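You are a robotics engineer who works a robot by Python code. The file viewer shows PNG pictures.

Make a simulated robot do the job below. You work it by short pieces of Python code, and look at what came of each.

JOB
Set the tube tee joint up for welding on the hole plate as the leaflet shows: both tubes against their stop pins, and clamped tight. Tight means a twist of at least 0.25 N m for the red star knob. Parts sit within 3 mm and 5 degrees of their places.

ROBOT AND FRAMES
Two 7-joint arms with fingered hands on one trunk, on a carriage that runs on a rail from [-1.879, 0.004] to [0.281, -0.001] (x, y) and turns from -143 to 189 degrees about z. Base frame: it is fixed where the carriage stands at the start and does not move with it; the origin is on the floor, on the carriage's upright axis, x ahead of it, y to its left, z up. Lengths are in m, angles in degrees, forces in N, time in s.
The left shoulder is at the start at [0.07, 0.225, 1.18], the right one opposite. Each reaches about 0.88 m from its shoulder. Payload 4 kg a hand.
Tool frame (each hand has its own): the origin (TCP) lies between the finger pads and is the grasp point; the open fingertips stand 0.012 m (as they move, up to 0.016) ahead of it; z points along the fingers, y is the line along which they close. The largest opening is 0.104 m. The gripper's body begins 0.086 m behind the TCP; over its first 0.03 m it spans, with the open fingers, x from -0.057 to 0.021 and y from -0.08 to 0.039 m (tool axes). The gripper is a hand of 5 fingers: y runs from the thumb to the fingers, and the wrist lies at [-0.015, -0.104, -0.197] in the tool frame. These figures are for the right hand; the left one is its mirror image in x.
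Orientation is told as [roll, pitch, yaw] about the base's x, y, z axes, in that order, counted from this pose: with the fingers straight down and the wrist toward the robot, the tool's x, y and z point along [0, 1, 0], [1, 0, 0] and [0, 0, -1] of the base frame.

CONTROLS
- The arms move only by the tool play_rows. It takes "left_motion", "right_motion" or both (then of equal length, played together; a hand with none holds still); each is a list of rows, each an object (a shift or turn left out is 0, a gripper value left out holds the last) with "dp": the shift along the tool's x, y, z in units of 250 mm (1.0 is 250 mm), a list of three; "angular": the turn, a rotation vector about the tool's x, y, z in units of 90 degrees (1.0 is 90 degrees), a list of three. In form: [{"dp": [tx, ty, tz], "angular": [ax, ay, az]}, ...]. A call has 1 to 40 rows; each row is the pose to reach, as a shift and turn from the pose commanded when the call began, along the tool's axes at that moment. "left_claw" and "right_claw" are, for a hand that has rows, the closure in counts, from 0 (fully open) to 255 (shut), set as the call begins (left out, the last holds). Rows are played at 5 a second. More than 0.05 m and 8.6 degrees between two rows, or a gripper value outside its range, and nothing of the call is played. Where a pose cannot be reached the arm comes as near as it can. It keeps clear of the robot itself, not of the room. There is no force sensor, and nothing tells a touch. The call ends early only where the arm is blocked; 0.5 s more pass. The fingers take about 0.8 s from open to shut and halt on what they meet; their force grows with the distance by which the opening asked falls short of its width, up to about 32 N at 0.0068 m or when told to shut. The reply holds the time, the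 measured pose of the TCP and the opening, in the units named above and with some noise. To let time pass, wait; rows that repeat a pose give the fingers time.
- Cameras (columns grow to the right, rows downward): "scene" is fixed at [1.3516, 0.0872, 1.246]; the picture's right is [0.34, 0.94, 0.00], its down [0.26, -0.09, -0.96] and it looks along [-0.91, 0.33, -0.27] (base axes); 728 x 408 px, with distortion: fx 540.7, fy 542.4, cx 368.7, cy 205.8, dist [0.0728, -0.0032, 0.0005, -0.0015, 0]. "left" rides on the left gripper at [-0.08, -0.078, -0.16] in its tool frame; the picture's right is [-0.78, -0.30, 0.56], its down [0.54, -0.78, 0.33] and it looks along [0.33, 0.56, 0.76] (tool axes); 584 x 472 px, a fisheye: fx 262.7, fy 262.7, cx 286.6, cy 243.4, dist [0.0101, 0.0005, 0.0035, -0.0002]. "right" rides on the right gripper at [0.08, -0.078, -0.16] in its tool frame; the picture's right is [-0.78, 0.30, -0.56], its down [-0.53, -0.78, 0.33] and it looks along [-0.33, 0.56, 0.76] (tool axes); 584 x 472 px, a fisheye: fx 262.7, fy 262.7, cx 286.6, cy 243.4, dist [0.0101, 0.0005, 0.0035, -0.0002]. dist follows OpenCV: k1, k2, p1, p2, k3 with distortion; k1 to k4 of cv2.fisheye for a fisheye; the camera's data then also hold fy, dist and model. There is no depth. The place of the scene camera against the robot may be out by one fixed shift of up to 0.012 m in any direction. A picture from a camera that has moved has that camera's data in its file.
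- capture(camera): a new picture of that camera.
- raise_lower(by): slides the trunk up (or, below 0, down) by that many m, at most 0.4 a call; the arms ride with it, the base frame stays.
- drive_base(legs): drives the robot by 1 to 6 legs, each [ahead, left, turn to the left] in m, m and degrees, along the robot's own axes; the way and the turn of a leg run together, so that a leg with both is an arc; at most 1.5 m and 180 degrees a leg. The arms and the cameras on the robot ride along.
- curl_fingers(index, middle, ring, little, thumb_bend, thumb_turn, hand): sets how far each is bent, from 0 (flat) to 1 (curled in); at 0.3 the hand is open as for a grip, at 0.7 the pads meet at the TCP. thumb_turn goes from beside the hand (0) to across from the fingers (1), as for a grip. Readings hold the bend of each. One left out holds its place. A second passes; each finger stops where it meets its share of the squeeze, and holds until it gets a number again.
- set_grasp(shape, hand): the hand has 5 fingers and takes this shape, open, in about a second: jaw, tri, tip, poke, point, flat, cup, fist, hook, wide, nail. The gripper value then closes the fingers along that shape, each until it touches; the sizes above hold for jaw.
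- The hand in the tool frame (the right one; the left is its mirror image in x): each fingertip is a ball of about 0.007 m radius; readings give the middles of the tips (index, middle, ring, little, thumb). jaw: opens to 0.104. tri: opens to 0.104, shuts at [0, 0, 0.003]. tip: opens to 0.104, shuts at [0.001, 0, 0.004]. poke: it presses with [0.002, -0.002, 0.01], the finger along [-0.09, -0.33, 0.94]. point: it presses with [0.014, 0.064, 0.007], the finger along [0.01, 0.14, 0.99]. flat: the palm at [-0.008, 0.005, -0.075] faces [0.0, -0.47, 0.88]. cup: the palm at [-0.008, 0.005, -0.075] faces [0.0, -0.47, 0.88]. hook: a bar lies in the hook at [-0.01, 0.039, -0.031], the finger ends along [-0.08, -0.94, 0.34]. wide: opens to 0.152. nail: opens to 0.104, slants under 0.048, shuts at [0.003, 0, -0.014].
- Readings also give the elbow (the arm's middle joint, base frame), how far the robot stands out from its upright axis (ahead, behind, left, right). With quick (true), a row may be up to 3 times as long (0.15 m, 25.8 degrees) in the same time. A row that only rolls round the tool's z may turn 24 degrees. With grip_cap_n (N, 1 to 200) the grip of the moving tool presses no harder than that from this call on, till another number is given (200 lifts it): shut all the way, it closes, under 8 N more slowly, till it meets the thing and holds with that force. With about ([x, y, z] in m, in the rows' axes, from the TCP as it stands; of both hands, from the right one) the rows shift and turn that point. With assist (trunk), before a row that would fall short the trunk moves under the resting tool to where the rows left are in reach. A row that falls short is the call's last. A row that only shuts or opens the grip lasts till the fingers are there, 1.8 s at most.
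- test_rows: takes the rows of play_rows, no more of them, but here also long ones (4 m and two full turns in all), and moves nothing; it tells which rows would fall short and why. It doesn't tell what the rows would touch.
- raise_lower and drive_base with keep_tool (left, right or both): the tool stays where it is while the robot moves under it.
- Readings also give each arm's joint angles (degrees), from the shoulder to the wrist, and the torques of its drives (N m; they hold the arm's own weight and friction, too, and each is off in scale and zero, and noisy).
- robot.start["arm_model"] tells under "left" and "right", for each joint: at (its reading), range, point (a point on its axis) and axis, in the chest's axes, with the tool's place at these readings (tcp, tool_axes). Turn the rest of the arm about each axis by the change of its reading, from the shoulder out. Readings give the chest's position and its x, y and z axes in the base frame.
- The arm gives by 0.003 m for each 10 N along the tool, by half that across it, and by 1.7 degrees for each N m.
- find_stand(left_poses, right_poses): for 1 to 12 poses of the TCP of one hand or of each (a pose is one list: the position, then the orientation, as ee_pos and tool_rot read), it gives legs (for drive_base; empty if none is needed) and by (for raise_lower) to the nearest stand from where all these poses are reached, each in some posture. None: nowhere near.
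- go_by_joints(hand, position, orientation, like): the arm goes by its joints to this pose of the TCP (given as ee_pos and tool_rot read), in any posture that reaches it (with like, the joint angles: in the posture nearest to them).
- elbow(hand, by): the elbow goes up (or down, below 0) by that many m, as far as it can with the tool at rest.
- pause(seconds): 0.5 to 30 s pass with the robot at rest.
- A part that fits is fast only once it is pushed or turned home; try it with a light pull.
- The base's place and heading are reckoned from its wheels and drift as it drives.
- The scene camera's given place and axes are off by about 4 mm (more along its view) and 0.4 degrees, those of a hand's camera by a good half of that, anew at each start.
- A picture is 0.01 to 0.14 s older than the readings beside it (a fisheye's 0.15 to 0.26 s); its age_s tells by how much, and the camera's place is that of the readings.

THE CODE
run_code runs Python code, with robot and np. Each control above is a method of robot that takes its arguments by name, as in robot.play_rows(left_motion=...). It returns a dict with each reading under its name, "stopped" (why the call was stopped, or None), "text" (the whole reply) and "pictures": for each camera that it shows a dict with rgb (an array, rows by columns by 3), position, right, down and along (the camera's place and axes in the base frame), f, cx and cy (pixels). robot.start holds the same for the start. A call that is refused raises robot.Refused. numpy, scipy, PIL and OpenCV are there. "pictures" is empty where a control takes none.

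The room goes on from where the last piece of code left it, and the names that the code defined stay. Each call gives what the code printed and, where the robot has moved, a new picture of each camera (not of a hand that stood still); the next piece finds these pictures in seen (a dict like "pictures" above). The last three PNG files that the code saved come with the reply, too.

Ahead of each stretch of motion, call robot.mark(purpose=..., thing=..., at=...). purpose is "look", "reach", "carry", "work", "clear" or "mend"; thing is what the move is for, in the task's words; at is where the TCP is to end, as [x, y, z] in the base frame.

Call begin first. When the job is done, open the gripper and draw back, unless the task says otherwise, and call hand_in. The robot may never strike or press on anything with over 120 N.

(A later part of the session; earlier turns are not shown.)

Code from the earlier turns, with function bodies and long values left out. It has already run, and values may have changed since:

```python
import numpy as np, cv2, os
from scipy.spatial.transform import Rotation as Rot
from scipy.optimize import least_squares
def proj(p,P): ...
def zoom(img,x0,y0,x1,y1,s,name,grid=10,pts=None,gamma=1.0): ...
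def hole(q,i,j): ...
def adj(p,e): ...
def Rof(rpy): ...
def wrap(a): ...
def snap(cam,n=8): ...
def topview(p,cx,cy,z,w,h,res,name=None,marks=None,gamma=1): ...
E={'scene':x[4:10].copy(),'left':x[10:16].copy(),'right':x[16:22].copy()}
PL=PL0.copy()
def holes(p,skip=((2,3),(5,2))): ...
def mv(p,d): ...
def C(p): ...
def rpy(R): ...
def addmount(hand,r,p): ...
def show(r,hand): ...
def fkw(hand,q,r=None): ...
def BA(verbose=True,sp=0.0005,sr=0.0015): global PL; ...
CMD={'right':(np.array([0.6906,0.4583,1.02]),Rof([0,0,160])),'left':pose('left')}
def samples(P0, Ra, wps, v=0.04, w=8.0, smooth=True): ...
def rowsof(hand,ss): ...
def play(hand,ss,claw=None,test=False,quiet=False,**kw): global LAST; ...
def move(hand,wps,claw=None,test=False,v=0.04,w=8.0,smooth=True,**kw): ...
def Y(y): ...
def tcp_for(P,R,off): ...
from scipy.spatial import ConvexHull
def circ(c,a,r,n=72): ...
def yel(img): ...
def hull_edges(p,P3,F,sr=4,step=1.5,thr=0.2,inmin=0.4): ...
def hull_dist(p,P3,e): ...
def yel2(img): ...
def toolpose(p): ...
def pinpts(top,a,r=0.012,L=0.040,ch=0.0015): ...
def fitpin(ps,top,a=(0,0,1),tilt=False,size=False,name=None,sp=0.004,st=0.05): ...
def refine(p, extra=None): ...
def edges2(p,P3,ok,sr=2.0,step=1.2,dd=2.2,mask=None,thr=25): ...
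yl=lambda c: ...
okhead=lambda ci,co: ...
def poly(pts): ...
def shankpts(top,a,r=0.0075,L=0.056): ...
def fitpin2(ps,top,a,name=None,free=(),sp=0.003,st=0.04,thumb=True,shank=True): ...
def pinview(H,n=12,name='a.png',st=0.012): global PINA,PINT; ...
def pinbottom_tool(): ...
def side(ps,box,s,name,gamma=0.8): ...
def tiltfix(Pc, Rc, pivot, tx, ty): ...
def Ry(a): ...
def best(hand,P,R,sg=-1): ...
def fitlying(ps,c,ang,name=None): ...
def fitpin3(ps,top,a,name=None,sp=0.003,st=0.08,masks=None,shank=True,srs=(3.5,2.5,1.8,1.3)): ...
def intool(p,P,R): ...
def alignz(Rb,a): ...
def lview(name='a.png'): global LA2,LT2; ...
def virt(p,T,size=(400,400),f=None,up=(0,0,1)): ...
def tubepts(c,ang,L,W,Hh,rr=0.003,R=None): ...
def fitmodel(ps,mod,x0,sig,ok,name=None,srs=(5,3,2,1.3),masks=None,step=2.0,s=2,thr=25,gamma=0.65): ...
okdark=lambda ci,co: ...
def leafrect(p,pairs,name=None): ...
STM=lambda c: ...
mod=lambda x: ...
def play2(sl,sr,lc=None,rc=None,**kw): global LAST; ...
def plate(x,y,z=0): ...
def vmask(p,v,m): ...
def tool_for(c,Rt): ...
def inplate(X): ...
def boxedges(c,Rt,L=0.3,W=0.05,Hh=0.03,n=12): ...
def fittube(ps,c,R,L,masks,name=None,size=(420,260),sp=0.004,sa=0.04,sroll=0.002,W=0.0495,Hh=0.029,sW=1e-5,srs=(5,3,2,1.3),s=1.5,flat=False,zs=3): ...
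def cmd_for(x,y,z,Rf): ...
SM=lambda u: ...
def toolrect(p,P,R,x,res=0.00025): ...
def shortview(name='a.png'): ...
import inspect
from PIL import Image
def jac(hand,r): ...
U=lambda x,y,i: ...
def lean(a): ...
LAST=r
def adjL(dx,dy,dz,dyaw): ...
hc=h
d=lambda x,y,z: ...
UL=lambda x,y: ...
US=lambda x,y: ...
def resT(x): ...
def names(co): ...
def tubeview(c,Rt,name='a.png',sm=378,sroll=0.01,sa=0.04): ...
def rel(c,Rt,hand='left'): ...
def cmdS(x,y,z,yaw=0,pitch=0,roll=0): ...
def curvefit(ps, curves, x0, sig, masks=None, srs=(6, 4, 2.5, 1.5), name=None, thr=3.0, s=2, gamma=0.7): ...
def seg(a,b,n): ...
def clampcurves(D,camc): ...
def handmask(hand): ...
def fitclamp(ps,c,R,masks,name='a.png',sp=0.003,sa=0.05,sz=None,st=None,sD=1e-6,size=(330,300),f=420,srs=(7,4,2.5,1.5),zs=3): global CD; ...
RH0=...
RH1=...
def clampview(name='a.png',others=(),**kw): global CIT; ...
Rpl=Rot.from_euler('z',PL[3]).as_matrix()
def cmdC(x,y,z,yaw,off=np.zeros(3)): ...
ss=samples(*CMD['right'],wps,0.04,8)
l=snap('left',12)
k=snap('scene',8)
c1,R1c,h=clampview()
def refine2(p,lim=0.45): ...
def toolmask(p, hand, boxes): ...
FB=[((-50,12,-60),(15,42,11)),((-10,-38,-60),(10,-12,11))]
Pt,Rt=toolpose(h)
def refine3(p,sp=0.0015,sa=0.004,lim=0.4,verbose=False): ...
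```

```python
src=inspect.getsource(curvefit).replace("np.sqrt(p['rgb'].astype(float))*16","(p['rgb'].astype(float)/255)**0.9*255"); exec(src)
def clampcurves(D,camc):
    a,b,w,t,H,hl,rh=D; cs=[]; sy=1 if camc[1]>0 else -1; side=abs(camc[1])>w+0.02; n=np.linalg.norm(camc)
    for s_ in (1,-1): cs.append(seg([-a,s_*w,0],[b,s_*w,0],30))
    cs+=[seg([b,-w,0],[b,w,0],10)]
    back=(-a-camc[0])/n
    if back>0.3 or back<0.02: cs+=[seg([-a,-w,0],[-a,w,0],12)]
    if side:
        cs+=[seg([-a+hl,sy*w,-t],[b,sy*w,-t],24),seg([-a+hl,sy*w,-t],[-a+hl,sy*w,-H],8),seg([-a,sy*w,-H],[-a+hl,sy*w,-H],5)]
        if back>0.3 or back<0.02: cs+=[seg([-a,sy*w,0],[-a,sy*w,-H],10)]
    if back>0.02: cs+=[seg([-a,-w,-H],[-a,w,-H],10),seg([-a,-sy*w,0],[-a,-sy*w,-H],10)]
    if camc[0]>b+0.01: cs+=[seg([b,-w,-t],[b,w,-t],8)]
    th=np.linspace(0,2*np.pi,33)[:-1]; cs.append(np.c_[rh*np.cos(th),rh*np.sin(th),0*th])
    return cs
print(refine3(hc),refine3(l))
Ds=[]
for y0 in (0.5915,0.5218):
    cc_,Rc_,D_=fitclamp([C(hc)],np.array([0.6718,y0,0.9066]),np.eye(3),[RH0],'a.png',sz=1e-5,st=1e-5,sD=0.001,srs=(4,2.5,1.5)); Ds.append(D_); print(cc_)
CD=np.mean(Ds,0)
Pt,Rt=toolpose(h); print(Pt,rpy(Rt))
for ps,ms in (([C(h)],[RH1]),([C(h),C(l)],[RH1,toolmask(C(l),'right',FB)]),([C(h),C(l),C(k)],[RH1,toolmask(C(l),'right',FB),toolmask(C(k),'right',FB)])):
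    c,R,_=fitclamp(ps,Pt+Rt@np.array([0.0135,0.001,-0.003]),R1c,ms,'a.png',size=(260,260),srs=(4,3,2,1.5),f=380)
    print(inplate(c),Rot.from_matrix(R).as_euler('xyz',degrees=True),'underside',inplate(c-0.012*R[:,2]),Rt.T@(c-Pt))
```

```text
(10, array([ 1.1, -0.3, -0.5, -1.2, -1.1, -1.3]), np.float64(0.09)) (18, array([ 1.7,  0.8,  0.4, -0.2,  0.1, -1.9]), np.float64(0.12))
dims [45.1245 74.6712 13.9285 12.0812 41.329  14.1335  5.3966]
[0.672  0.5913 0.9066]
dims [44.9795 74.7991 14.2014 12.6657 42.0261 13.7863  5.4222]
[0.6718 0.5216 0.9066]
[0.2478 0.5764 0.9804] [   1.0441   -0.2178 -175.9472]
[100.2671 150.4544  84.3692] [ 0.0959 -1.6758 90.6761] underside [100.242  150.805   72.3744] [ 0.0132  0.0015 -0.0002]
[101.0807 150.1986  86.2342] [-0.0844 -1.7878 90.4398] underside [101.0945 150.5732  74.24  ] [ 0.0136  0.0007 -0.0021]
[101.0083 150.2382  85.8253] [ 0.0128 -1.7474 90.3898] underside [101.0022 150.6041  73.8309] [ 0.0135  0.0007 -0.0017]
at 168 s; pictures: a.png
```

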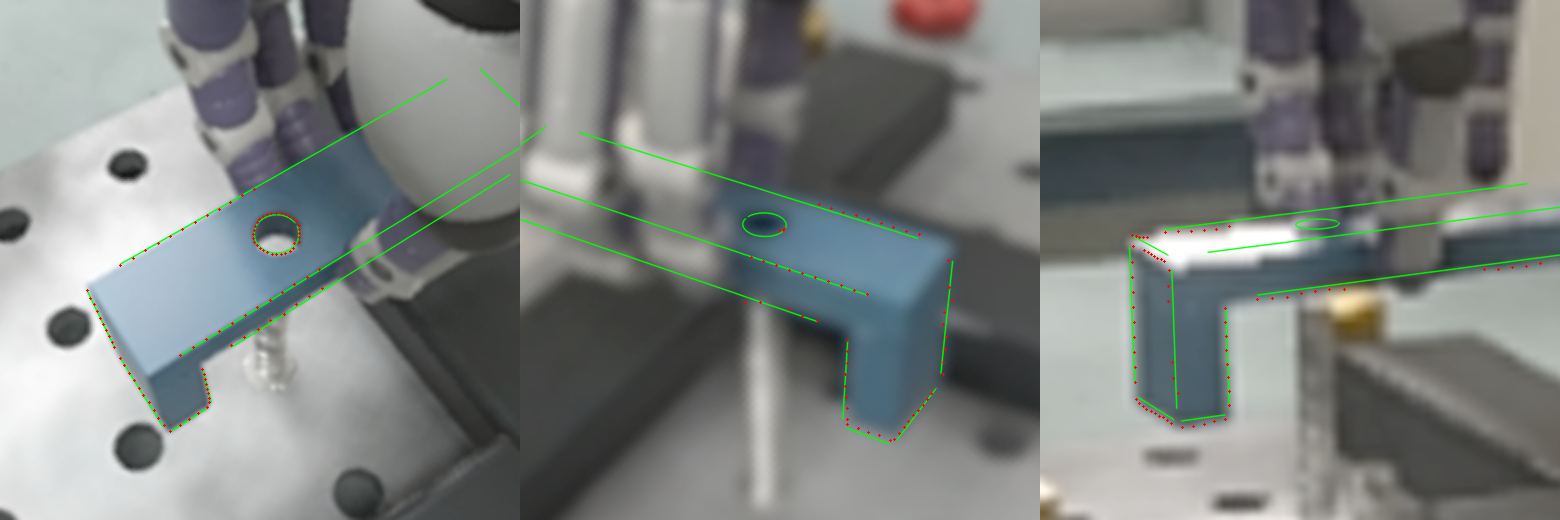

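```python
def cmdK(x,y,z,yaw,pitch=0,roll=0):
    Rt=Rpl@Rot.from_euler('xyz',[roll,pitch,yaw],degrees=True).as_matrix(); Rw=Rt@RELR[1].T
    return plate(x/1e3,y/1e3,z/1e3)-Rw@RELR[0],Rw
cm=plate(0.1007,0.1503,0.0853); Rm=Rot.from_euler('xyz',[0.1,-1.5,90.45],degrees=True).as_matrix()
RELR=rel(cm,Rm,'right'); CIT=(Rt.T@(cm-Pt),Rt.T@Rm)
r=play('right',[cmdK(100.1,150,z,90) for z in (82,78.5,75,71.5)])
def clampview(name='a.png',left=True,**kw):
    global CIT,h,l,k
    h=snap('right',12); addmount('right',LAST,h); print(refine3(h)); Pt,Rt=toolpose(h)
    ps=[C(h)]; ms=[RH1]
    if left:
        l=snap('left',12); refine3(l); ps.append(C(l)); ms.append(toolmask(C(l),'right',FB))
    c,R,_=fitclamp(ps,Pt+Rt@CIT[0],Rt@CIT[1],ms,name,size=(260,260),srs=(4,3,2,1.5),f=380,**kw)
    CIT=(Rt.T@(c-Pt),Rt.T@R)
    print('tool',Pt,rpy(Rt),'cmd',CMD['right'][0],rpy(CMD['right'][1]))
    print('clamp',inplate(c),Rot.from_matrix(Rpl.T@R).as_euler('xyz',degrees=True),'in tool',CIT[0]*1000,Rot.from_matrix(np.diag([-1.,1,-1])@CIT[1]).as_euler('xyz',degrees=True))
    return c,R
c1,R1c=clampview()
```

```text
t 169.5 stop None pos [0.2466, 0.575, 0.9632] rot [2.3, -0.3, -176.4] w 0.0181
  q [69.4, 17.1, -75.4, 66.3, 100.7, -68.7, -56.5] tau [25.74, -1.09, 9.99, 3.37, 1.43, 0.53, 0.3] elbow [0.5547, 0.3546, 1.1692] chest z 1.2811
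  bend [0.62, 0.62, 0.63, 0.67, 0.61, 1.0] tips [[0.0092, 0.0181, 0.0043], [-0.011, 0.0187, 0.0041], [-0.0284, 0.0174, 0.0002], [-0.0414, 0.0145, -0.0118], [-0.0006, -0.02, 0.0035]]
  err mm [ 0.2 -0.6  0.1] deg [ 0.31  0.07 -0.11] rows 4
(10, array([ 0.6, -0.5, -0.4, -0.2, -0.9, -1.5]), np.float64(0.11))
tool [0.2466 0.5762 0.9624] [   2.4632   -0.3093 -176.4575] cmd [0.2464 0.5756 0.9631] [   2.6156   -0.2537 -176.2912]
clamp [100.8691 149.3823  68.9368] [-0.1211 -1.6219 91.4961] in tool [14.3454 -0.3728 -2.4109] [-0.3359 -4.0952 -2.1976]
at 169 s; pictures: scene, right, a.png
```

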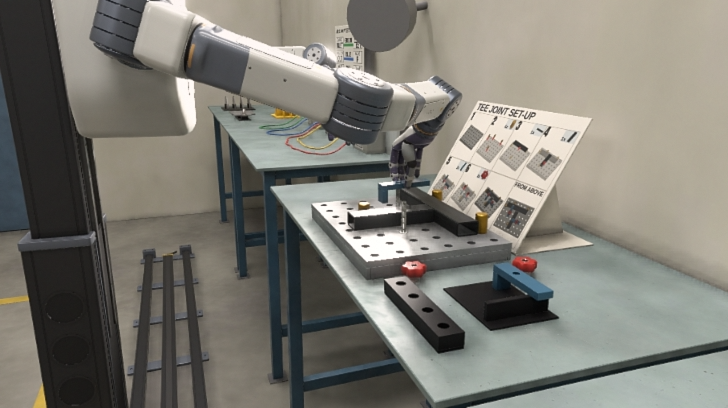

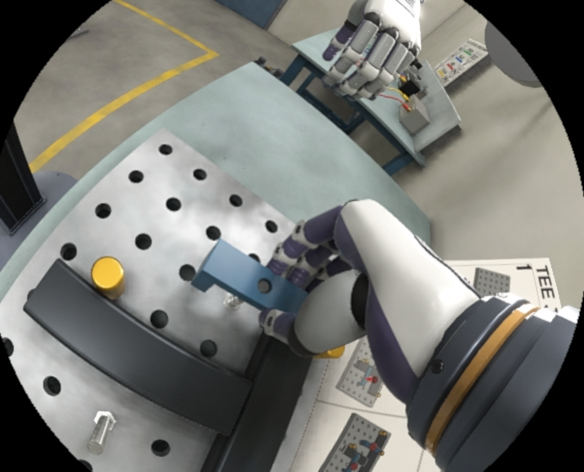

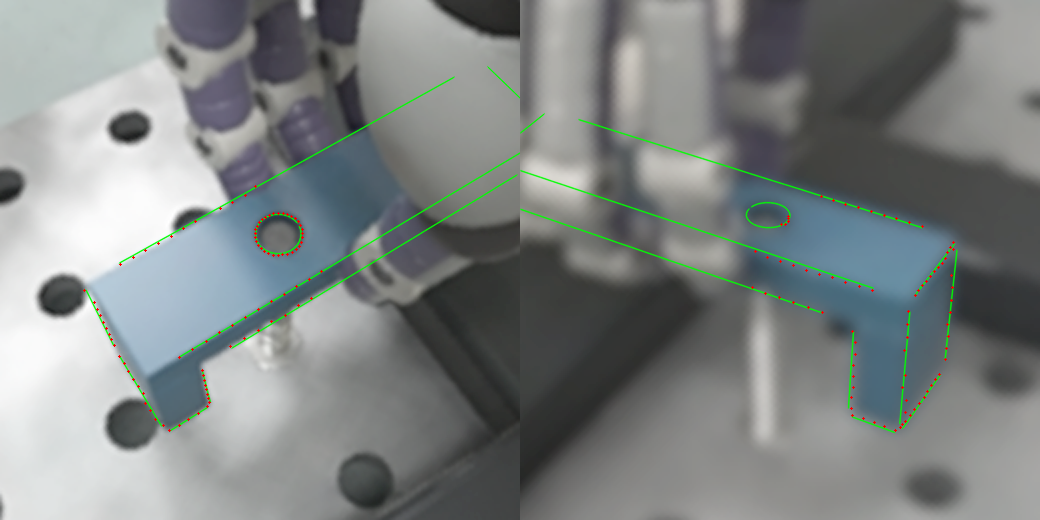

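```python
RELR=rel(plate(0.1003,0.1498,0.0693),Rpl@Rot.from_euler('xyz',[-0.1,-1.4,91.3],degrees=True).as_matrix(),'right')
r=play('right',[cmdK(100,150,z,y,p) for z,y,p in ((65,90.9,-1.0),(59,90.4,-0.5),(53,90,0),(48,90,0),(44,90,0),(42,90,0))])
c1,R1c=clampview()
```

```text
t 171.1 stop None pos [0.2466, 0.5752, 0.9367] rot [3.8, -0.4, -177.5] w 0.0179
  q [67.2, 15.7, -75.4, 62.9, 100.3, -67.9, -58.1] tau [24.34, -2.57, 7.9, 3.34, 1.09, 0.39, 0.21] elbow [0.5462, 0.3513, 1.1581] chest z 1.2803
  bend [0.62, 0.63, 0.65, 0.67, 0.61, 1.0] tips [[0.0082, 0.018, 0.0041], [-0.0113, 0.0171, 0.002], [-0.0279, 0.0152, -0.0007], [-0.0414, 0.0145, -0.0118], [0.0026, -0.0193, 0.0033]]
  err mm [ 0.2 -0.5  1.3] deg [ 0.21 -0.01  0.1 ] rows 6
(8, array([-0.5,  0.5, -1.1,  0.8, -1.7, -0. ]), np.float64(0.04))
tool [0.2462 0.5761 0.9364] [   3.7913   -0.296  -177.5271] cmd [0.2464 0.5757 0.9354] [   4.0098   -0.4161 -177.5981]
clamp [ 99.0864 148.7955  42.4086] [ 0.0594 -0.2963 86.6468] in tool [14.7581  0.7108 -1.5146] [ 0.1607 -4.0978 -5.9952]
at 171 s; pictures: scene, right, a.png
```

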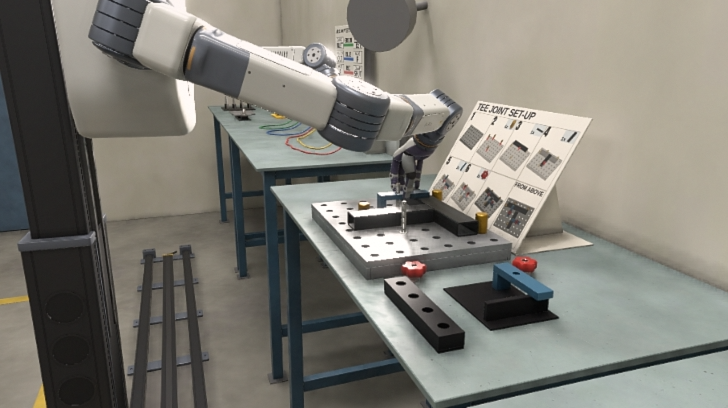

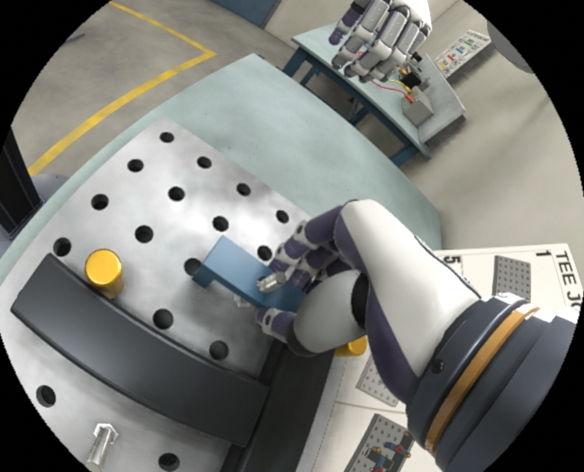

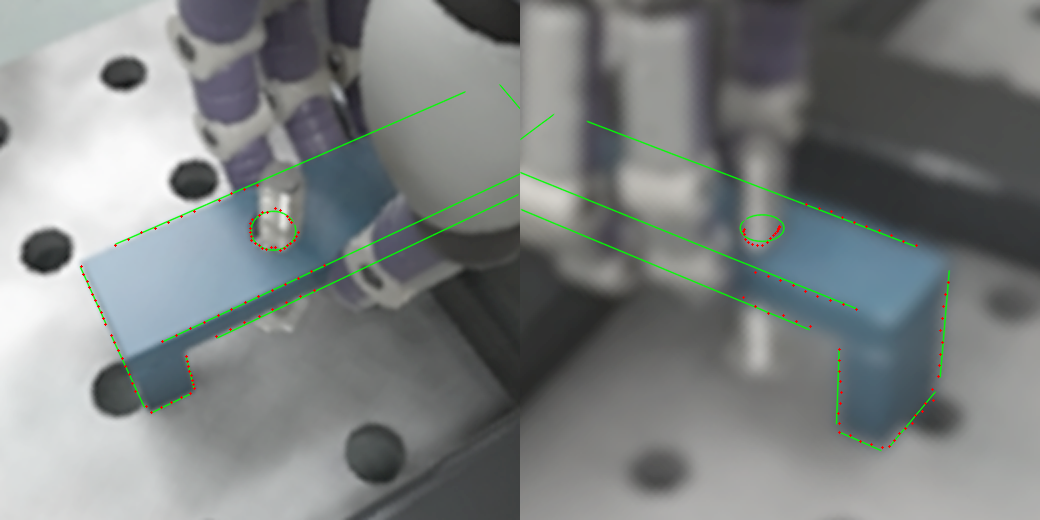

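```python
RELR=rel(plate(0.0995,0.1492,0.042),Rpl@Rot.from_euler('xyz',[0,0,86.6],degrees=True).as_matrix(),'right')
r=play('right',[cmdK(99.8,149.7,42.3,89),cmdK(100,150,42.3,91.0)])
c1,R1c=clampview()
```

```text
t 171.7 stop None pos [0.2464, 0.5755, 0.9365] rot [3.8, -0.4, -173.5] w 0.0177
  q [67.5, 14.3, -75.0, 60.1, 101.5, -70.7, -62.8] tau [23.81, -1.57, 7.5, 3.7, 1.14, 0.13, 0.22] elbow [0.5353, 0.3581, 1.1569] chest z 1.2803
  bend [0.62, 0.63, 0.64, 0.67, 0.61, 1.0] tips [[0.0111, 0.0174, 0.0036], [-0.0113, 0.0171, 0.002], [-0.0267, 0.0157, 0.0004], [-0.0414, 0.0145, -0.0118], [0.002, -0.0196, 0.0029]]
  err mm [ 0.5 -1.   0.8] deg [ 0.21  0.01 -0.3 ] rows 2
(5, array([-3.4,  1.5, -0.7,  2. ,  2.6, -6.6]), np.float64(1.14))
tool [0.2429 0.5787 0.9366] [   3.7195   -0.6324 -173.9557] cmd [0.2459 0.5765 0.9357] [   4.0098   -0.4161 -173.1981]
clamp [ 97.2142 150.885   43.1596] [-2.1875  1.7384 91.8572] in tool [15.4055  0.2982 -2.0055] [-2.5355 -2.0183 -4.3621]
at 172 s; pictures: scene, right, a.png
```

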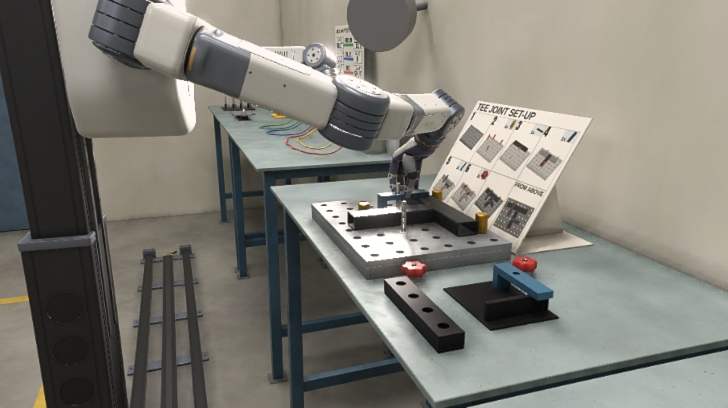

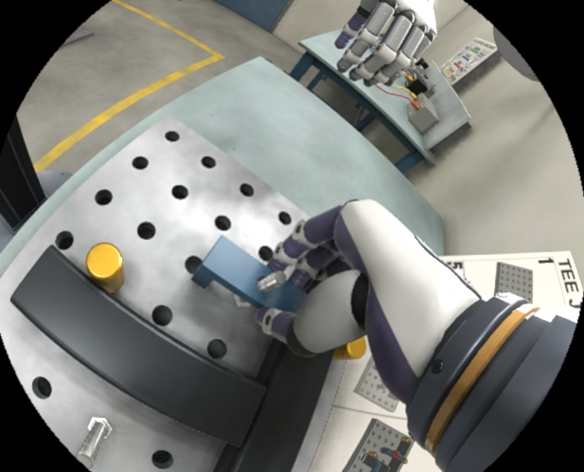

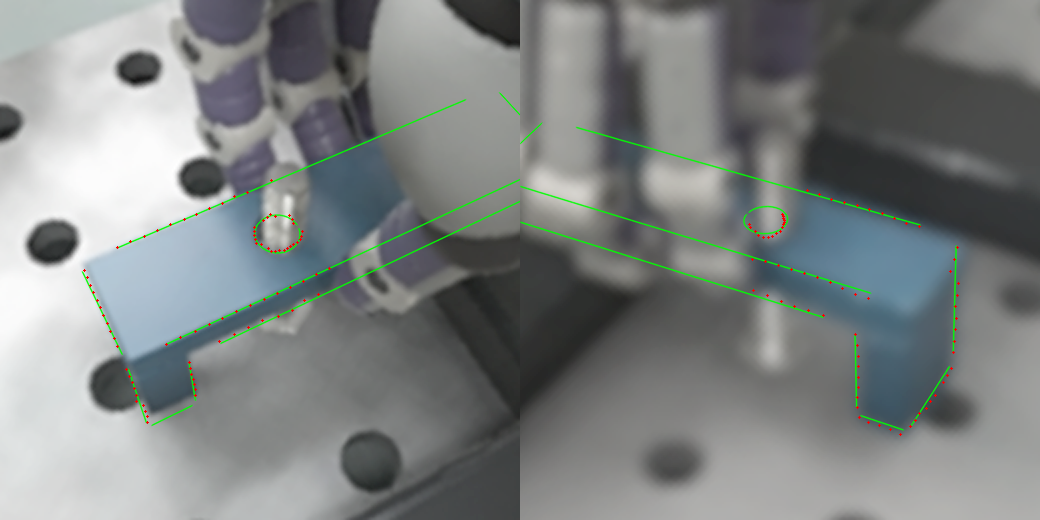

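```python
def refine3(p,sp=0.0015,sa=0.004,lim=0.45,verbose=False):
    a=adj(p,E[p['cam']]); p.pop('d',None)
    for outer in range(2):
        holes(p)
        if len(p['holes'])<3: return None
        for it in range(8):
            ks=list(p['holes']); H=np.array([hole(PL,*q) for q in ks]); uv=np.array([p['holes'][q] for q in ks]); d0=np.zeros(6)
            for sc in (3.,1.,0.2):
                def res(d):
                    rr=((proj(mv(a,d),H)-uv)/sc).ravel(); return np.r_[np.sign(rr)*np.sqrt(np.log1p(rr*rr))*sc/0.2,d[:3]/sp,d[3:]/sa]
                d0=least_squares(res,d0,x_scale=1e-3).x
            p['d']=d0; e=np.linalg.norm(proj(C(p),H)-uv,axis=1)
            if verbose: print(dict(zip(ks,e.round(2))))
            if e.max()<lim or len(e)<=5: break
            del p['holes'][ks[int(np.argmax(e))]]
    return len(ks),(p['d']*1000).round(1),np.sqrt(np.mean(e**2)).round(2)
CIT=(np.array([0.0147,0.0007,-0.0015]),np.diag([-1.,1,-1])@Rot.from_euler('xyz',[0.1,-4.1,-6],degrees=True).as_matrix())
c1,R1c=clampview()
```

```text
(5, array([-2.1,  1.4,  0.6,  0.3,  2.7, -5.5]), np.float64(1.51))
tool [0.2441 0.5782 0.9378] [   3.8112   -0.6478 -173.8906] cmd [0.2459 0.5765 0.9357] [   4.0098   -0.4161 -173.1981]
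clamp [ 97.825  150.4562  43.3181] [ 0.6334  1.2447 91.6834] in tool [15.1756  0.9336 -0.981 ] [ 0.293  -2.6061 -4.5988]
at 172 s; pictures: a.png
```

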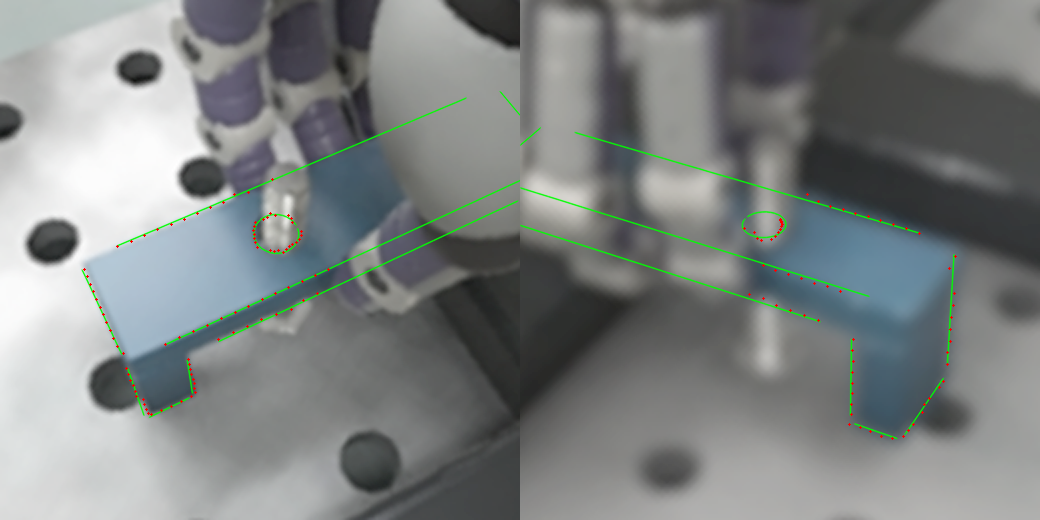

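```python
print(refine3(h,verbose=True))
h.pop('d'); holes(h)
for q,uv in h['holes'].items(): print(q,(uv-proj(C(h),hole(PL,*q))[0]).round(2))
im=topview(C(h),*plate(0.15,0.1)[:2],PL[2],0.4,0.3,0.0004,'b.png',marks=[hole(PL,i,j) for i in range(8) for j in range(6)])
```

```text
{(0, 0): np.float64(1.59), (0, 1): np.float64(1.23), (0, 2): np.float64(1.69), (1, 0): np.float64(1.22), (1, 1): np.float64(0.19), (2, 0): np.float64(2.18), (2, 1): np.float64(1.85)}
{(0, 0): np.float64(1.89), (0, 1): np.float64(1.42), (0, 2): np.float64(1.75), (1, 0): np.float64(1.46), (1, 1): np.float64(0.04), (2, 1): np.float64(1.81)}
{(0, 1): np.float64(1.55), (0, 2): np.float64(1.84), (1, 0): np.float64(1.54), (1, 1): np.float64(0.09), (2, 1): np.float64(1.78)}
{(0, 0): np.float64(1.61), (0, 1): np.float64(1.25), (0, 2): np.float64(1.69), (1, 0): np.float64(1.21), (1, 1): np.float64(0.21), (2, 0): np.float64(2.18), (2, 1): np.float64(1.85)}
{(0, 0): np.float64(1.92), (0, 1): np.float64(1.44), (0, 2): np.float64(1.75), (1, 0): np.float64(1.46), (1, 1): np.float64(0.04), (2, 1): np.float64(1.81)}
{(0, 1): np.float64(1.57), (0, 2): np.float64(1.84), (1, 0): np.float64(1.54), (1, 1): np.float64(0.09), (2, 1): np.float64(1.77)}
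(5, array([-2.1,  1.4,  0.6,  0.3,  2.7, -5.5]), np.float64(1.51))
(0, 0) [-5.69  0.13]
(0, 1) [-4.54 -0.53]
(0, 2) [-3.38 -1.19]
(1, 0) [-5.34  1.82]
(1, 1) [-3.93  1.09]
(2, 0) [-4.71  3.86]
(2, 1) [-3.08  3.11]
at 172 s; pictures: b.png
```

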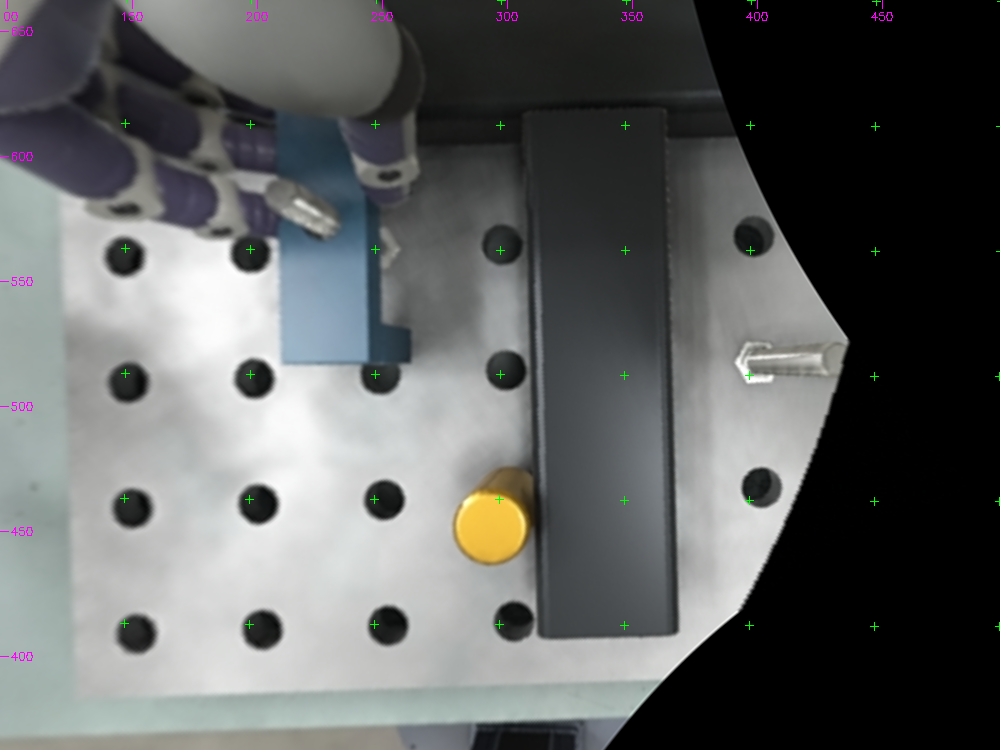

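```python
k2=snap('scene',12); l2=snap('left',12)
print(refine3(l2)); l2.pop('d'); holes(l2)
for q,uv in l2['holes'].items(): print(q,(uv-proj(C(l2),hole(PL,*q))[0]).round(2),end='; ')
print()
a=k['rgb'].astype(float); b=k2['rgb'].astype(float)
im=np.dstack([a.mean(2),b.mean(2),b.mean(2)]).astype(np.uint8)
zoom(im,300,160,560,300,4,'a.png',grid=20)
r0=robot.capture(camera='right'); print({kk:r0[kk] for kk in r0 if kk.startswith('right_') and kk in('right_ee_pos','right_tool_rot','right_joint angles','right_joint torques')}, r0.get('robot x, y, heading'), r0.get('chest axes'))
print(h['sd'],h.get('age_s'))
```

```text
(18, array([ 1.3,  0.4,  1.1, -0.4,  1.1,  0.7]), np.float64(0.1))
(0, 0) [0.71 0.91]; (0, 1) [0.6  0.82]; (0, 2) [0.64 0.68]; (0, 3) [0.57 0.59]; (1, 0) [0.56 0.81]; (1, 1) [0.61 0.66]; (1, 2) [0.57 0.65]; (1, 3) [0.45 0.48]; (2, 0) [0.61 0.64]; (2, 1) [0.57 0.62]; (3, 0) [0.31 0.56]; (6, 0) [0.36 0.26]; (6, 1) [0.48 0.26]; (6, 2) [0.38 0.46]; (6, 3) [0.39 0.18]; (7, 1) [0.37 0.15]; (7, 2) [0.43 0.13]; (7, 3) [0.35 0.16]; 
{} None None
[0. 0. 0.] 0.224
at 172 s; pictures: a.png
```

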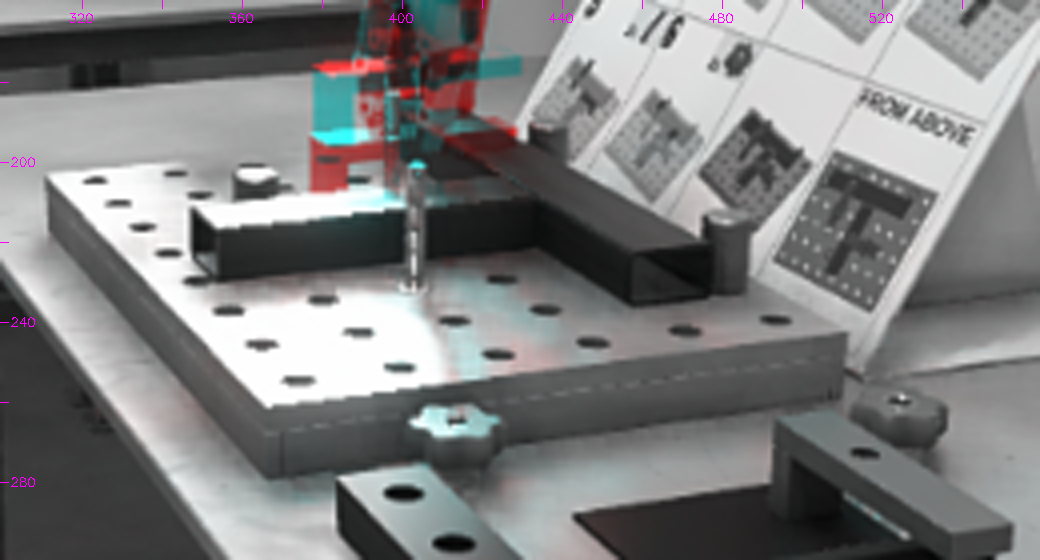

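```python
robot.mark(purpose='clear',thing='blue clamp',at=[0.247,0.577,1.0])
Pa,Ra_=CMD['right']
r=play('right',[(Pa+[0.0002,-0.0003,0.0005],Ra_),(Pa+[0.0002,-0.0003,0.001],Ra_),(Pa+[0.0002,-0.0003,0.001],Ra_)],claw=130)
RH1o=RH1
h=snap('right',12); addmount('right',LAST,h); print(refine3(h)); l=snap('left',12); print(refine3(l))
c1,R1c,_=fitclamp([C(h),C(l)],plate(0.1,0.15,0.042),Rpl@Rot.from_euler('z',90,degrees=True).as_matrix(),[RH0,toolmask(C(l),'right',[((-50,26,-60),(15,58,11))])],'a.png',size=(260,260),srs=(5,3,2,1.5),f=380,sz=0.0005,st=0.005)
print(inplate(c1),Rot.from_matrix(Rpl.T@R1c).as_euler('xyz',degrees=True))
```

```text
t 173.3 stop None pos [0.2461, 0.5762, 0.9365] rot [3.8, -0.4, -173.4] w 0.0512
  q [67.5, 14.2, -74.9, 59.9, 101.5, -70.9, -63.1] tau [24.83, -0.87, 7.45, 4.34, 0.97, 0.26, 0.28] elbow [0.5353, 0.3581, 1.1569] chest z 1.2803
  bend [0.5, 0.5, 0.5, 0.5, 0.5, 1.0] tips [[0.006, 0.0317, 0.0039], [-0.0109, 0.0324, 0.0047], [-0.0273, 0.0329, 0.0002], [-0.0434, 0.035, -0.0117], [0.0005, -0.0335, 0.0029]]
  err mm [ 0.   0.  -0.2] deg [ 0.21  0.01 -0.2 ] rows 3
(8, array([-0.5,  0.1, -1.4,  1. , -2.4,  0.9]), np.float64(0.06))
(18, array([ 1.3,  0.3,  1. , -0.5,  1.1,  0.8]), np.float64(0.11))
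[100.8145 149.0937  42.3542] [-0.0249  0.0108 92.9121]
at 173 s; pictures: scene, right, a.png
```

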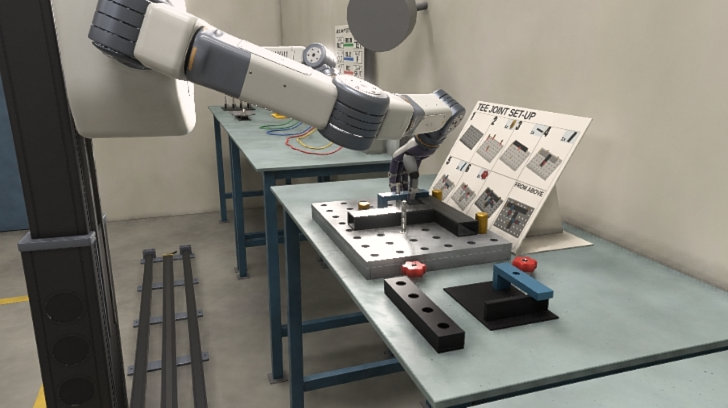

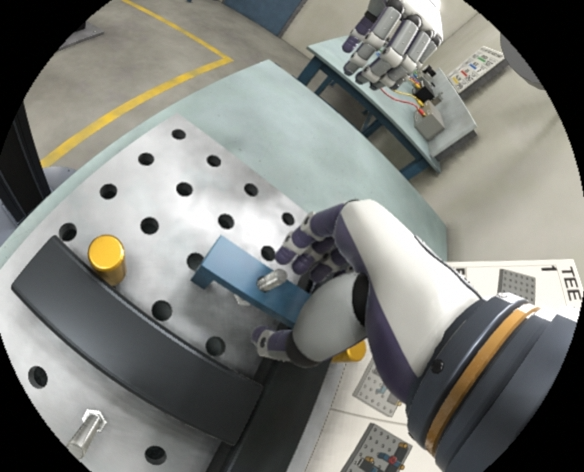

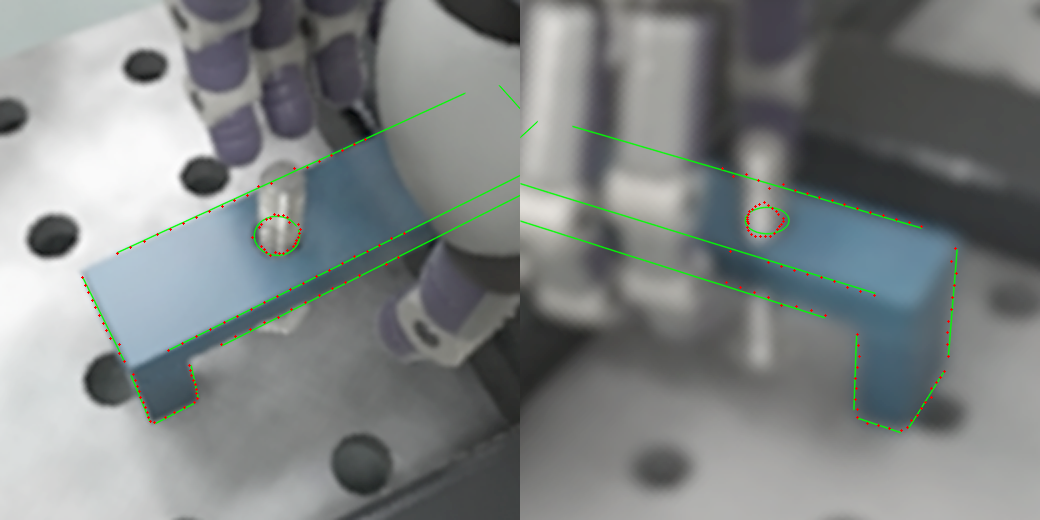

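```python
Pt,Rt=toolpose(h); Pa,Ra_=CMD['right']; dP=Pa-Pt; dR=Ra_@Rt.T
print(dP*1000,Rot.from_matrix(dR).as_rotvec(degrees=True))
tips=np.array(LAST['right_fingertips'])
Rn=Rof([2.0,-0.4,176.5])
tgt=plate((100.8-0.4-14.1-6.3)/1e3,0.190,0.0385)
Pn=tgt-Rn@tips[2]
for t in tips: print(inplate(Pn+Rn@t).round(1))
robot.mark(purpose='work',thing='blue clamp',at=(Pn+dP).tolist())
r=play('right',[(Pa+0.55*(Pn+dP-Pa),Rof([2.8,-0.4,180.5])),(Pn+dP-[0.002,0,0],dR@Rn),(Pn+dP,dR@Rn),(Pn+dP,dR@Rn)])
def restview(stud,yaw,name='a.png',left=True,mask=None):
    global h,l
    h=snap('right',12); addmount('right',LAST,h); print(refine3(h)); ps=[C(h)]; ms=[mask or RH0]
    if left: l=snap('left',12); refine3(l); ps.append(C(l)); ms.append(toolmask(C(l),'right',[((-50,18,-60),(15,58,11))]))
    c,R,_=fitclamp(ps,plate(*stud,0.042),Rpl@Rot.from_euler('z',yaw,degrees=True).as_matrix(),ms,name,size=(260,260),srs=(5,3,2,1.5),f=380,sz=0.0005,st=0.005)
    print('clamp',inplate(c),Rot.from_matrix(Rpl.T@R).as_euler('xyz',degrees=True)); return c,R
c1,R1c=restview((0.1,0.15),91)
Pt,Rt=toolpose(h); print(inplate(Pt+Rt@np.array(LAST['right_fingertips'])[2]))
```

```text
[-0.4952 -0.5397  1.5958] [-0.2085  0.036   0.2219]
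[ 79.2 156.6  36. ]
[ 79.5 173.5  34.6]
[ 80.  190.   38.5]
[ 78.9 206.6  49.8]
[144.6 158.3  36.3]
t 174.3 stop None pos [0.256, 0.573, 0.9366] rot [2.3, -0.4, 176.7] w 0.0512
  q [67.2, 20.4, -77.2, 70.1, 98.1, -62.2, -50.5] tau [22.77, -0.79, 8.05, 3.33, 0.85, 0.48, 0.24] elbow [0.573, 0.3457, 1.1579] chest z 1.2801
  bend [0.5, 0.5, 0.5, 0.5, 0.5, 1.0] tips [[0.006, 0.0317, 0.0039], [-0.0109, 0.0324, 0.0047], [-0.0273, 0.0329, 0.0002], [-0.0434, 0.035, -0.0117], [0.0003, -0.0333, 0.0033]]
  err mm [-1.8  0.1 -0.9] deg [-0.09 -0.02 -0.02] rows 4
(10, array([ 1.5, -1.1, -0.8,  0.2,  1.3,  2.9]), np.float64(0.08))
clamp [100.6703 149.3578  42.2076] [ 0.0037  0.0584 92.7902]
[ 78.5168 189.3061  39.2756]
at 174 s; pictures: scene, right, a.png
```

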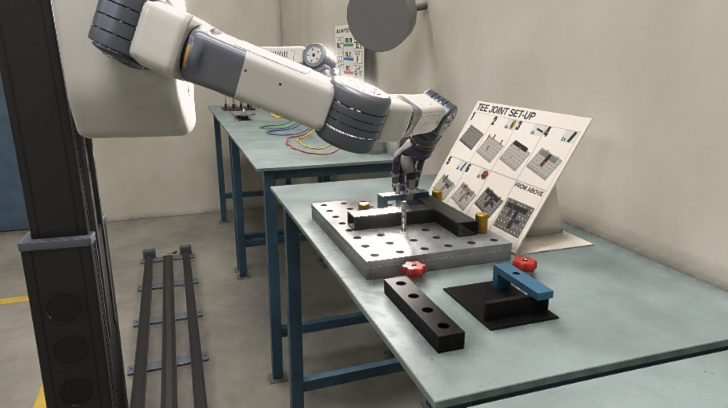

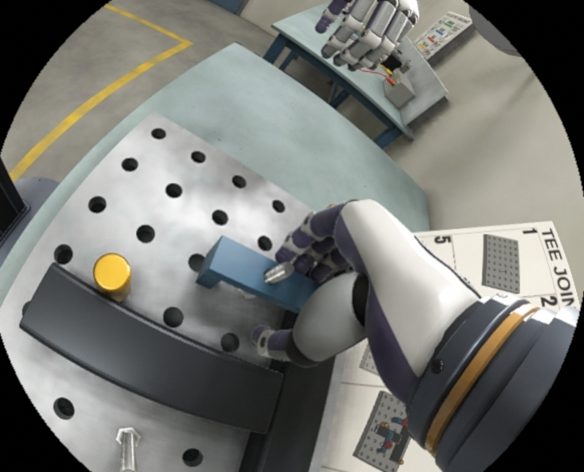

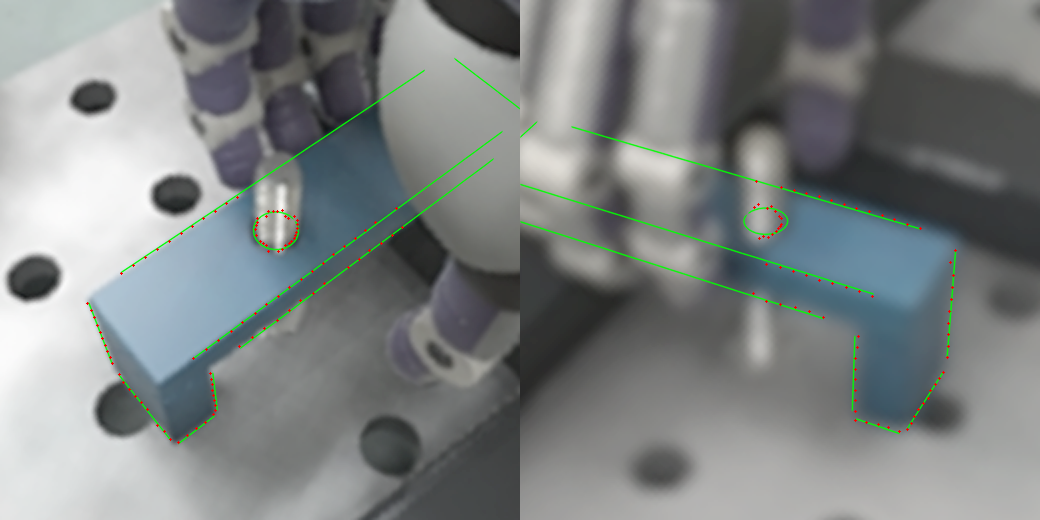

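```python
Pa,Ra_=CMD['right']
r=play('right',[(Pa+[0.0022,0,0],Ra_),(Pa+[0.0022,0,0],Ra_)])
c1,R1c=restview((0.1,0.15),91)
Pt,Rt=toolpose(h); print(inplate(Pt+Rt@np.array(LAST['right_fingertips'])[2]))
```

```text
t 174.7 stop None pos [0.2592, 0.5735, 0.9367] rot [2.2, -0.4, 176.7] w 0.0512
  q [67.1, 20.6, -77.1, 70.1, 98.2, -62.4, -50.9] tau [22.93, 0.2, 8.23, 3.33, 0.74, 0.34, 0.22] elbow [0.5725, 0.347, 1.1564] chest z 1.2801
  bend [0.5, 0.5, 0.5, 0.5, 0.5, 1.0] tips [[0.006, 0.0317, 0.0039], [-0.0109, 0.0324, 0.0047], [-0.0269, 0.0342, -0.0001], [-0.0434, 0.035, -0.0117], [0.0003, -0.0333, 0.0033]]
  err mm [-0.8  0.6 -0.8] deg [ 0.01 -0.02 -0.02] rows 2
(10, array([-0.7, -0.9, -0.7, -0.4,  0.4, -0.6]), np.float64(0.09))
clamp [100.7985 149.2981  42.1952] [ 0.0597  0.059  92.7829]
[ 78.0007 189.0277  39.0249]
at 175 s; pictures: scene, a.png
```

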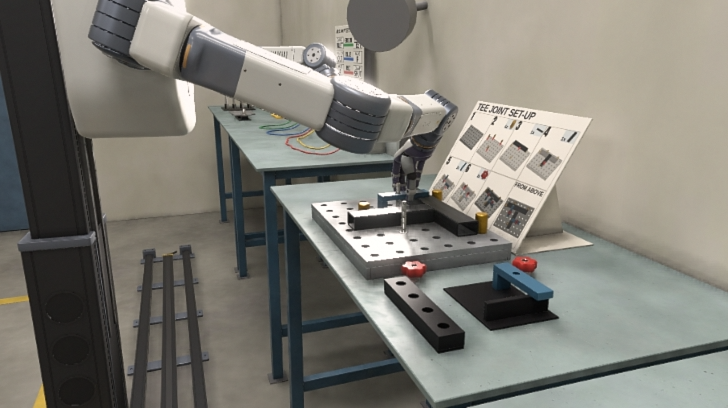

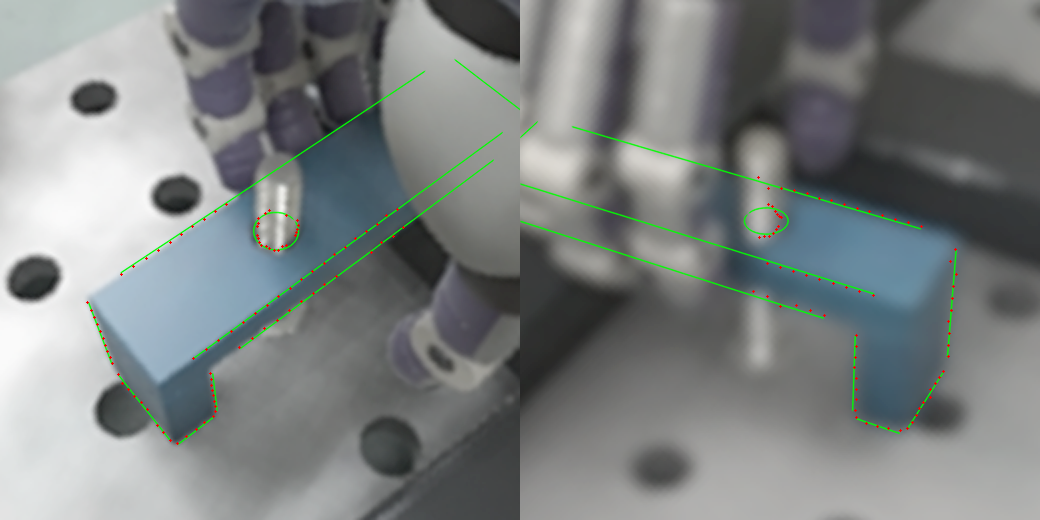

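```python
Pa,Ra_=CMD['right']
r=play('right',[(Pa+[0.002,0,0],Ra_)]*3)
c1,R1c=restview((0.1,0.15),91.5)
Pt,Rt=toolpose(h); print(inplate(Pt+Rt@np.array(LAST['right_fingertips'])[2]))
```

```text
t 175.8 stop None pos [0.2603, 0.574, 0.937] rot [2.2, -0.4, 176.8] w 0.0515
  q [67.1, 20.8, -77.0, 70.1, 98.3, -62.5, -51.2] tau [23.04, 0.93, 7.1, 1.99, 0.48, 0.09, 0.28] elbow [0.5753, 0.3454, 1.1586] chest z 1.2813
  bend [0.5, 0.5, 0.5, 0.5, 0.5, 1.0] tips [[0.0059, 0.0322, 0.0042], [-0.0109, 0.0324, 0.0047], [-0.0267, 0.0326, -0.0003], [-0.0434, 0.035, -0.0117], [-0.0005, -0.0334, 0.0035]]
  err mm [-1.7  1.1 -0.5] deg [ 0.01 -0.02  0.08] rows 3
(10, array([ 0.5, -0.3, -0.4,  0.2, -0.1, -0.5]), np.float64(0.1))
clamp [101.1846 149.4124  42.2202] [ 0.0852  0.1771 91.1818]
[ 82.6483 189.2168  39.5938]
at 176 s; pictures: scene, a.png
```

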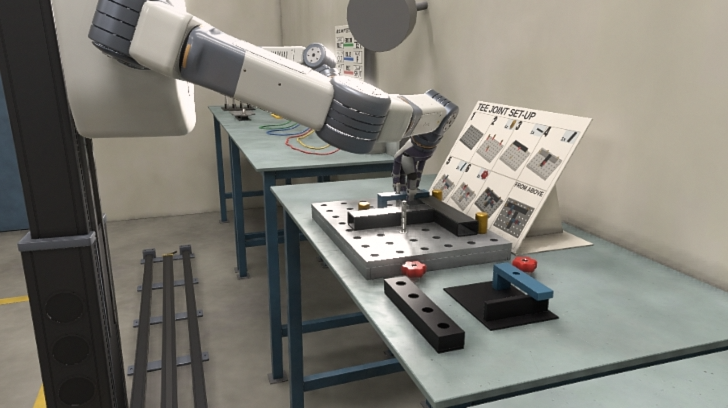

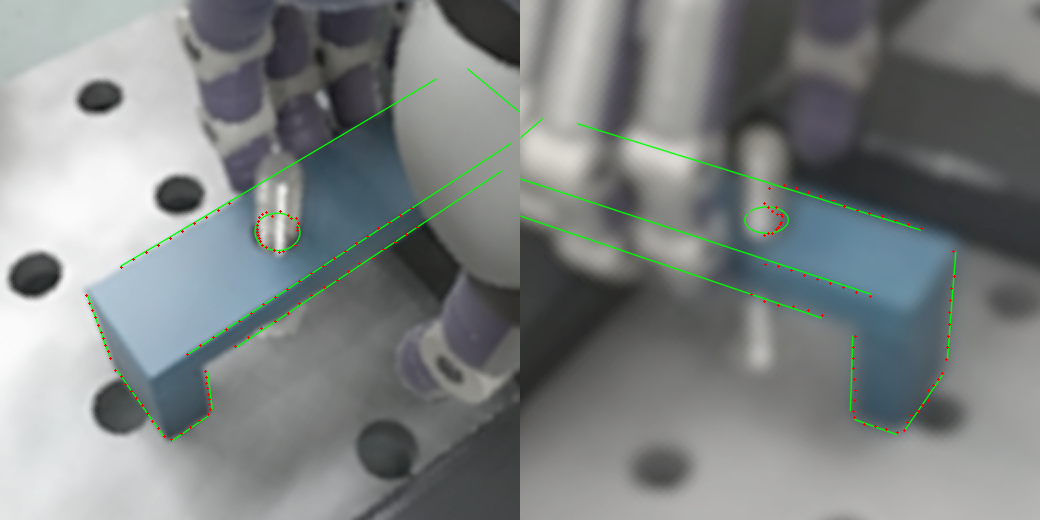

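```python
Pa,Ra_=CMD['right']
Pc2=np.array([0.6737,0.5913,0.9047])
robot.mark(purpose='reach',thing='blue clamp',at=Pc2.tolist())
ss=[(Pa+[-0.008,0,0.001],Ra_)]
ss+=samples(*ss[-1],[(Pa+[-0.013,0,0.02],Ra_,0.02),(Pa+[-0.012,0,0.055],Y(177),0.03),(np.array([0.45,0.585,1.01]),Y(135),0.045),(Pc2+[-0.02,0,0.085],Y(92),0.045),(Pc2+[0,0,0.05],Y(90),0.03)],w=8)
t=play('right',ss,test=True)
r=play('right',ss)
r=robot.set_grasp(shape='tri',hand='right'); LAST=r; show(r,'right')
h=snap('right',16); addmount('right',LAST,h); print(refine3(h)); Pt,Rt=toolpose(h); print(Pt,rpy(Rt)); hk=h
```

```text
17 rows: every row is in reach
right fingertips at the last pose, as now bent (base frame): [[0.668, 0.624, 0.951], [0.685, 0.624, 0.951], [0.701, 0.624, 0.955], [0.717, 0.626, 0.967], [0.674, 0.557, 0.952]]
t 179.6 stop None pos [0.6732, 0.5908, 0.9564] rot [0.1, 0.4, 89.9] w 0.051
  q [64.6, 64.6, -76.5, 85.4, 66.4, -44.8, 23.1] tau [17.58, 5.76, 9.58, 1.53, -0.21, 0.68, 0.2] elbow [0.7584, 0.1825, 1.2171] chest z 1.2804
  bend [0.5, 0.51, 0.51, 0.5, 0.5, 1.0] tips [[0.0059, 0.0322, 0.0042], [-0.0111, 0.0311, 0.0044], [-0.0281, 0.0336, 0.0], [-0.0434, 0.035, -0.0117], [-0.0005, -0.0334, 0.0035]]
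  err mm [-0.5 -0.5  1.7] deg [-0.4  0.1 -0.1] rows 17
t 180.5 stop None pos [0.6727, 0.5908, 0.9569] rot [0.0, 0.3, 89.9] w 0.0982
  q [64.6, 64.6, -76.5, 85.5, 66.2, -44.8, 23.2] tau [17.85, 6.6, 9.37, 1.42, -0.02, 0.7, 0.16] elbow [0.7584, 0.1825, 1.2171] chest z 1.2804
  bend [0.31, 0.31, 0.92, 0.93, 0.33, 0.97] tips [[0.0081, 0.0561, 0.0046], [-0.0081, 0.0582, 0.0035], [-0.0249, -0.0068, -0.0511], [-0.0358, -0.0088, -0.0568], [0.0004, -0.0591, 0.0014]]
(5, array([-0.3,  1. , -1.4, -0. , -0.3, -0.3]), np.float64(0.06))
[0.6733 0.5905 0.9551] [ 0.0286  0.2354 89.8965]
at 180 s; pictures: scene, right
```

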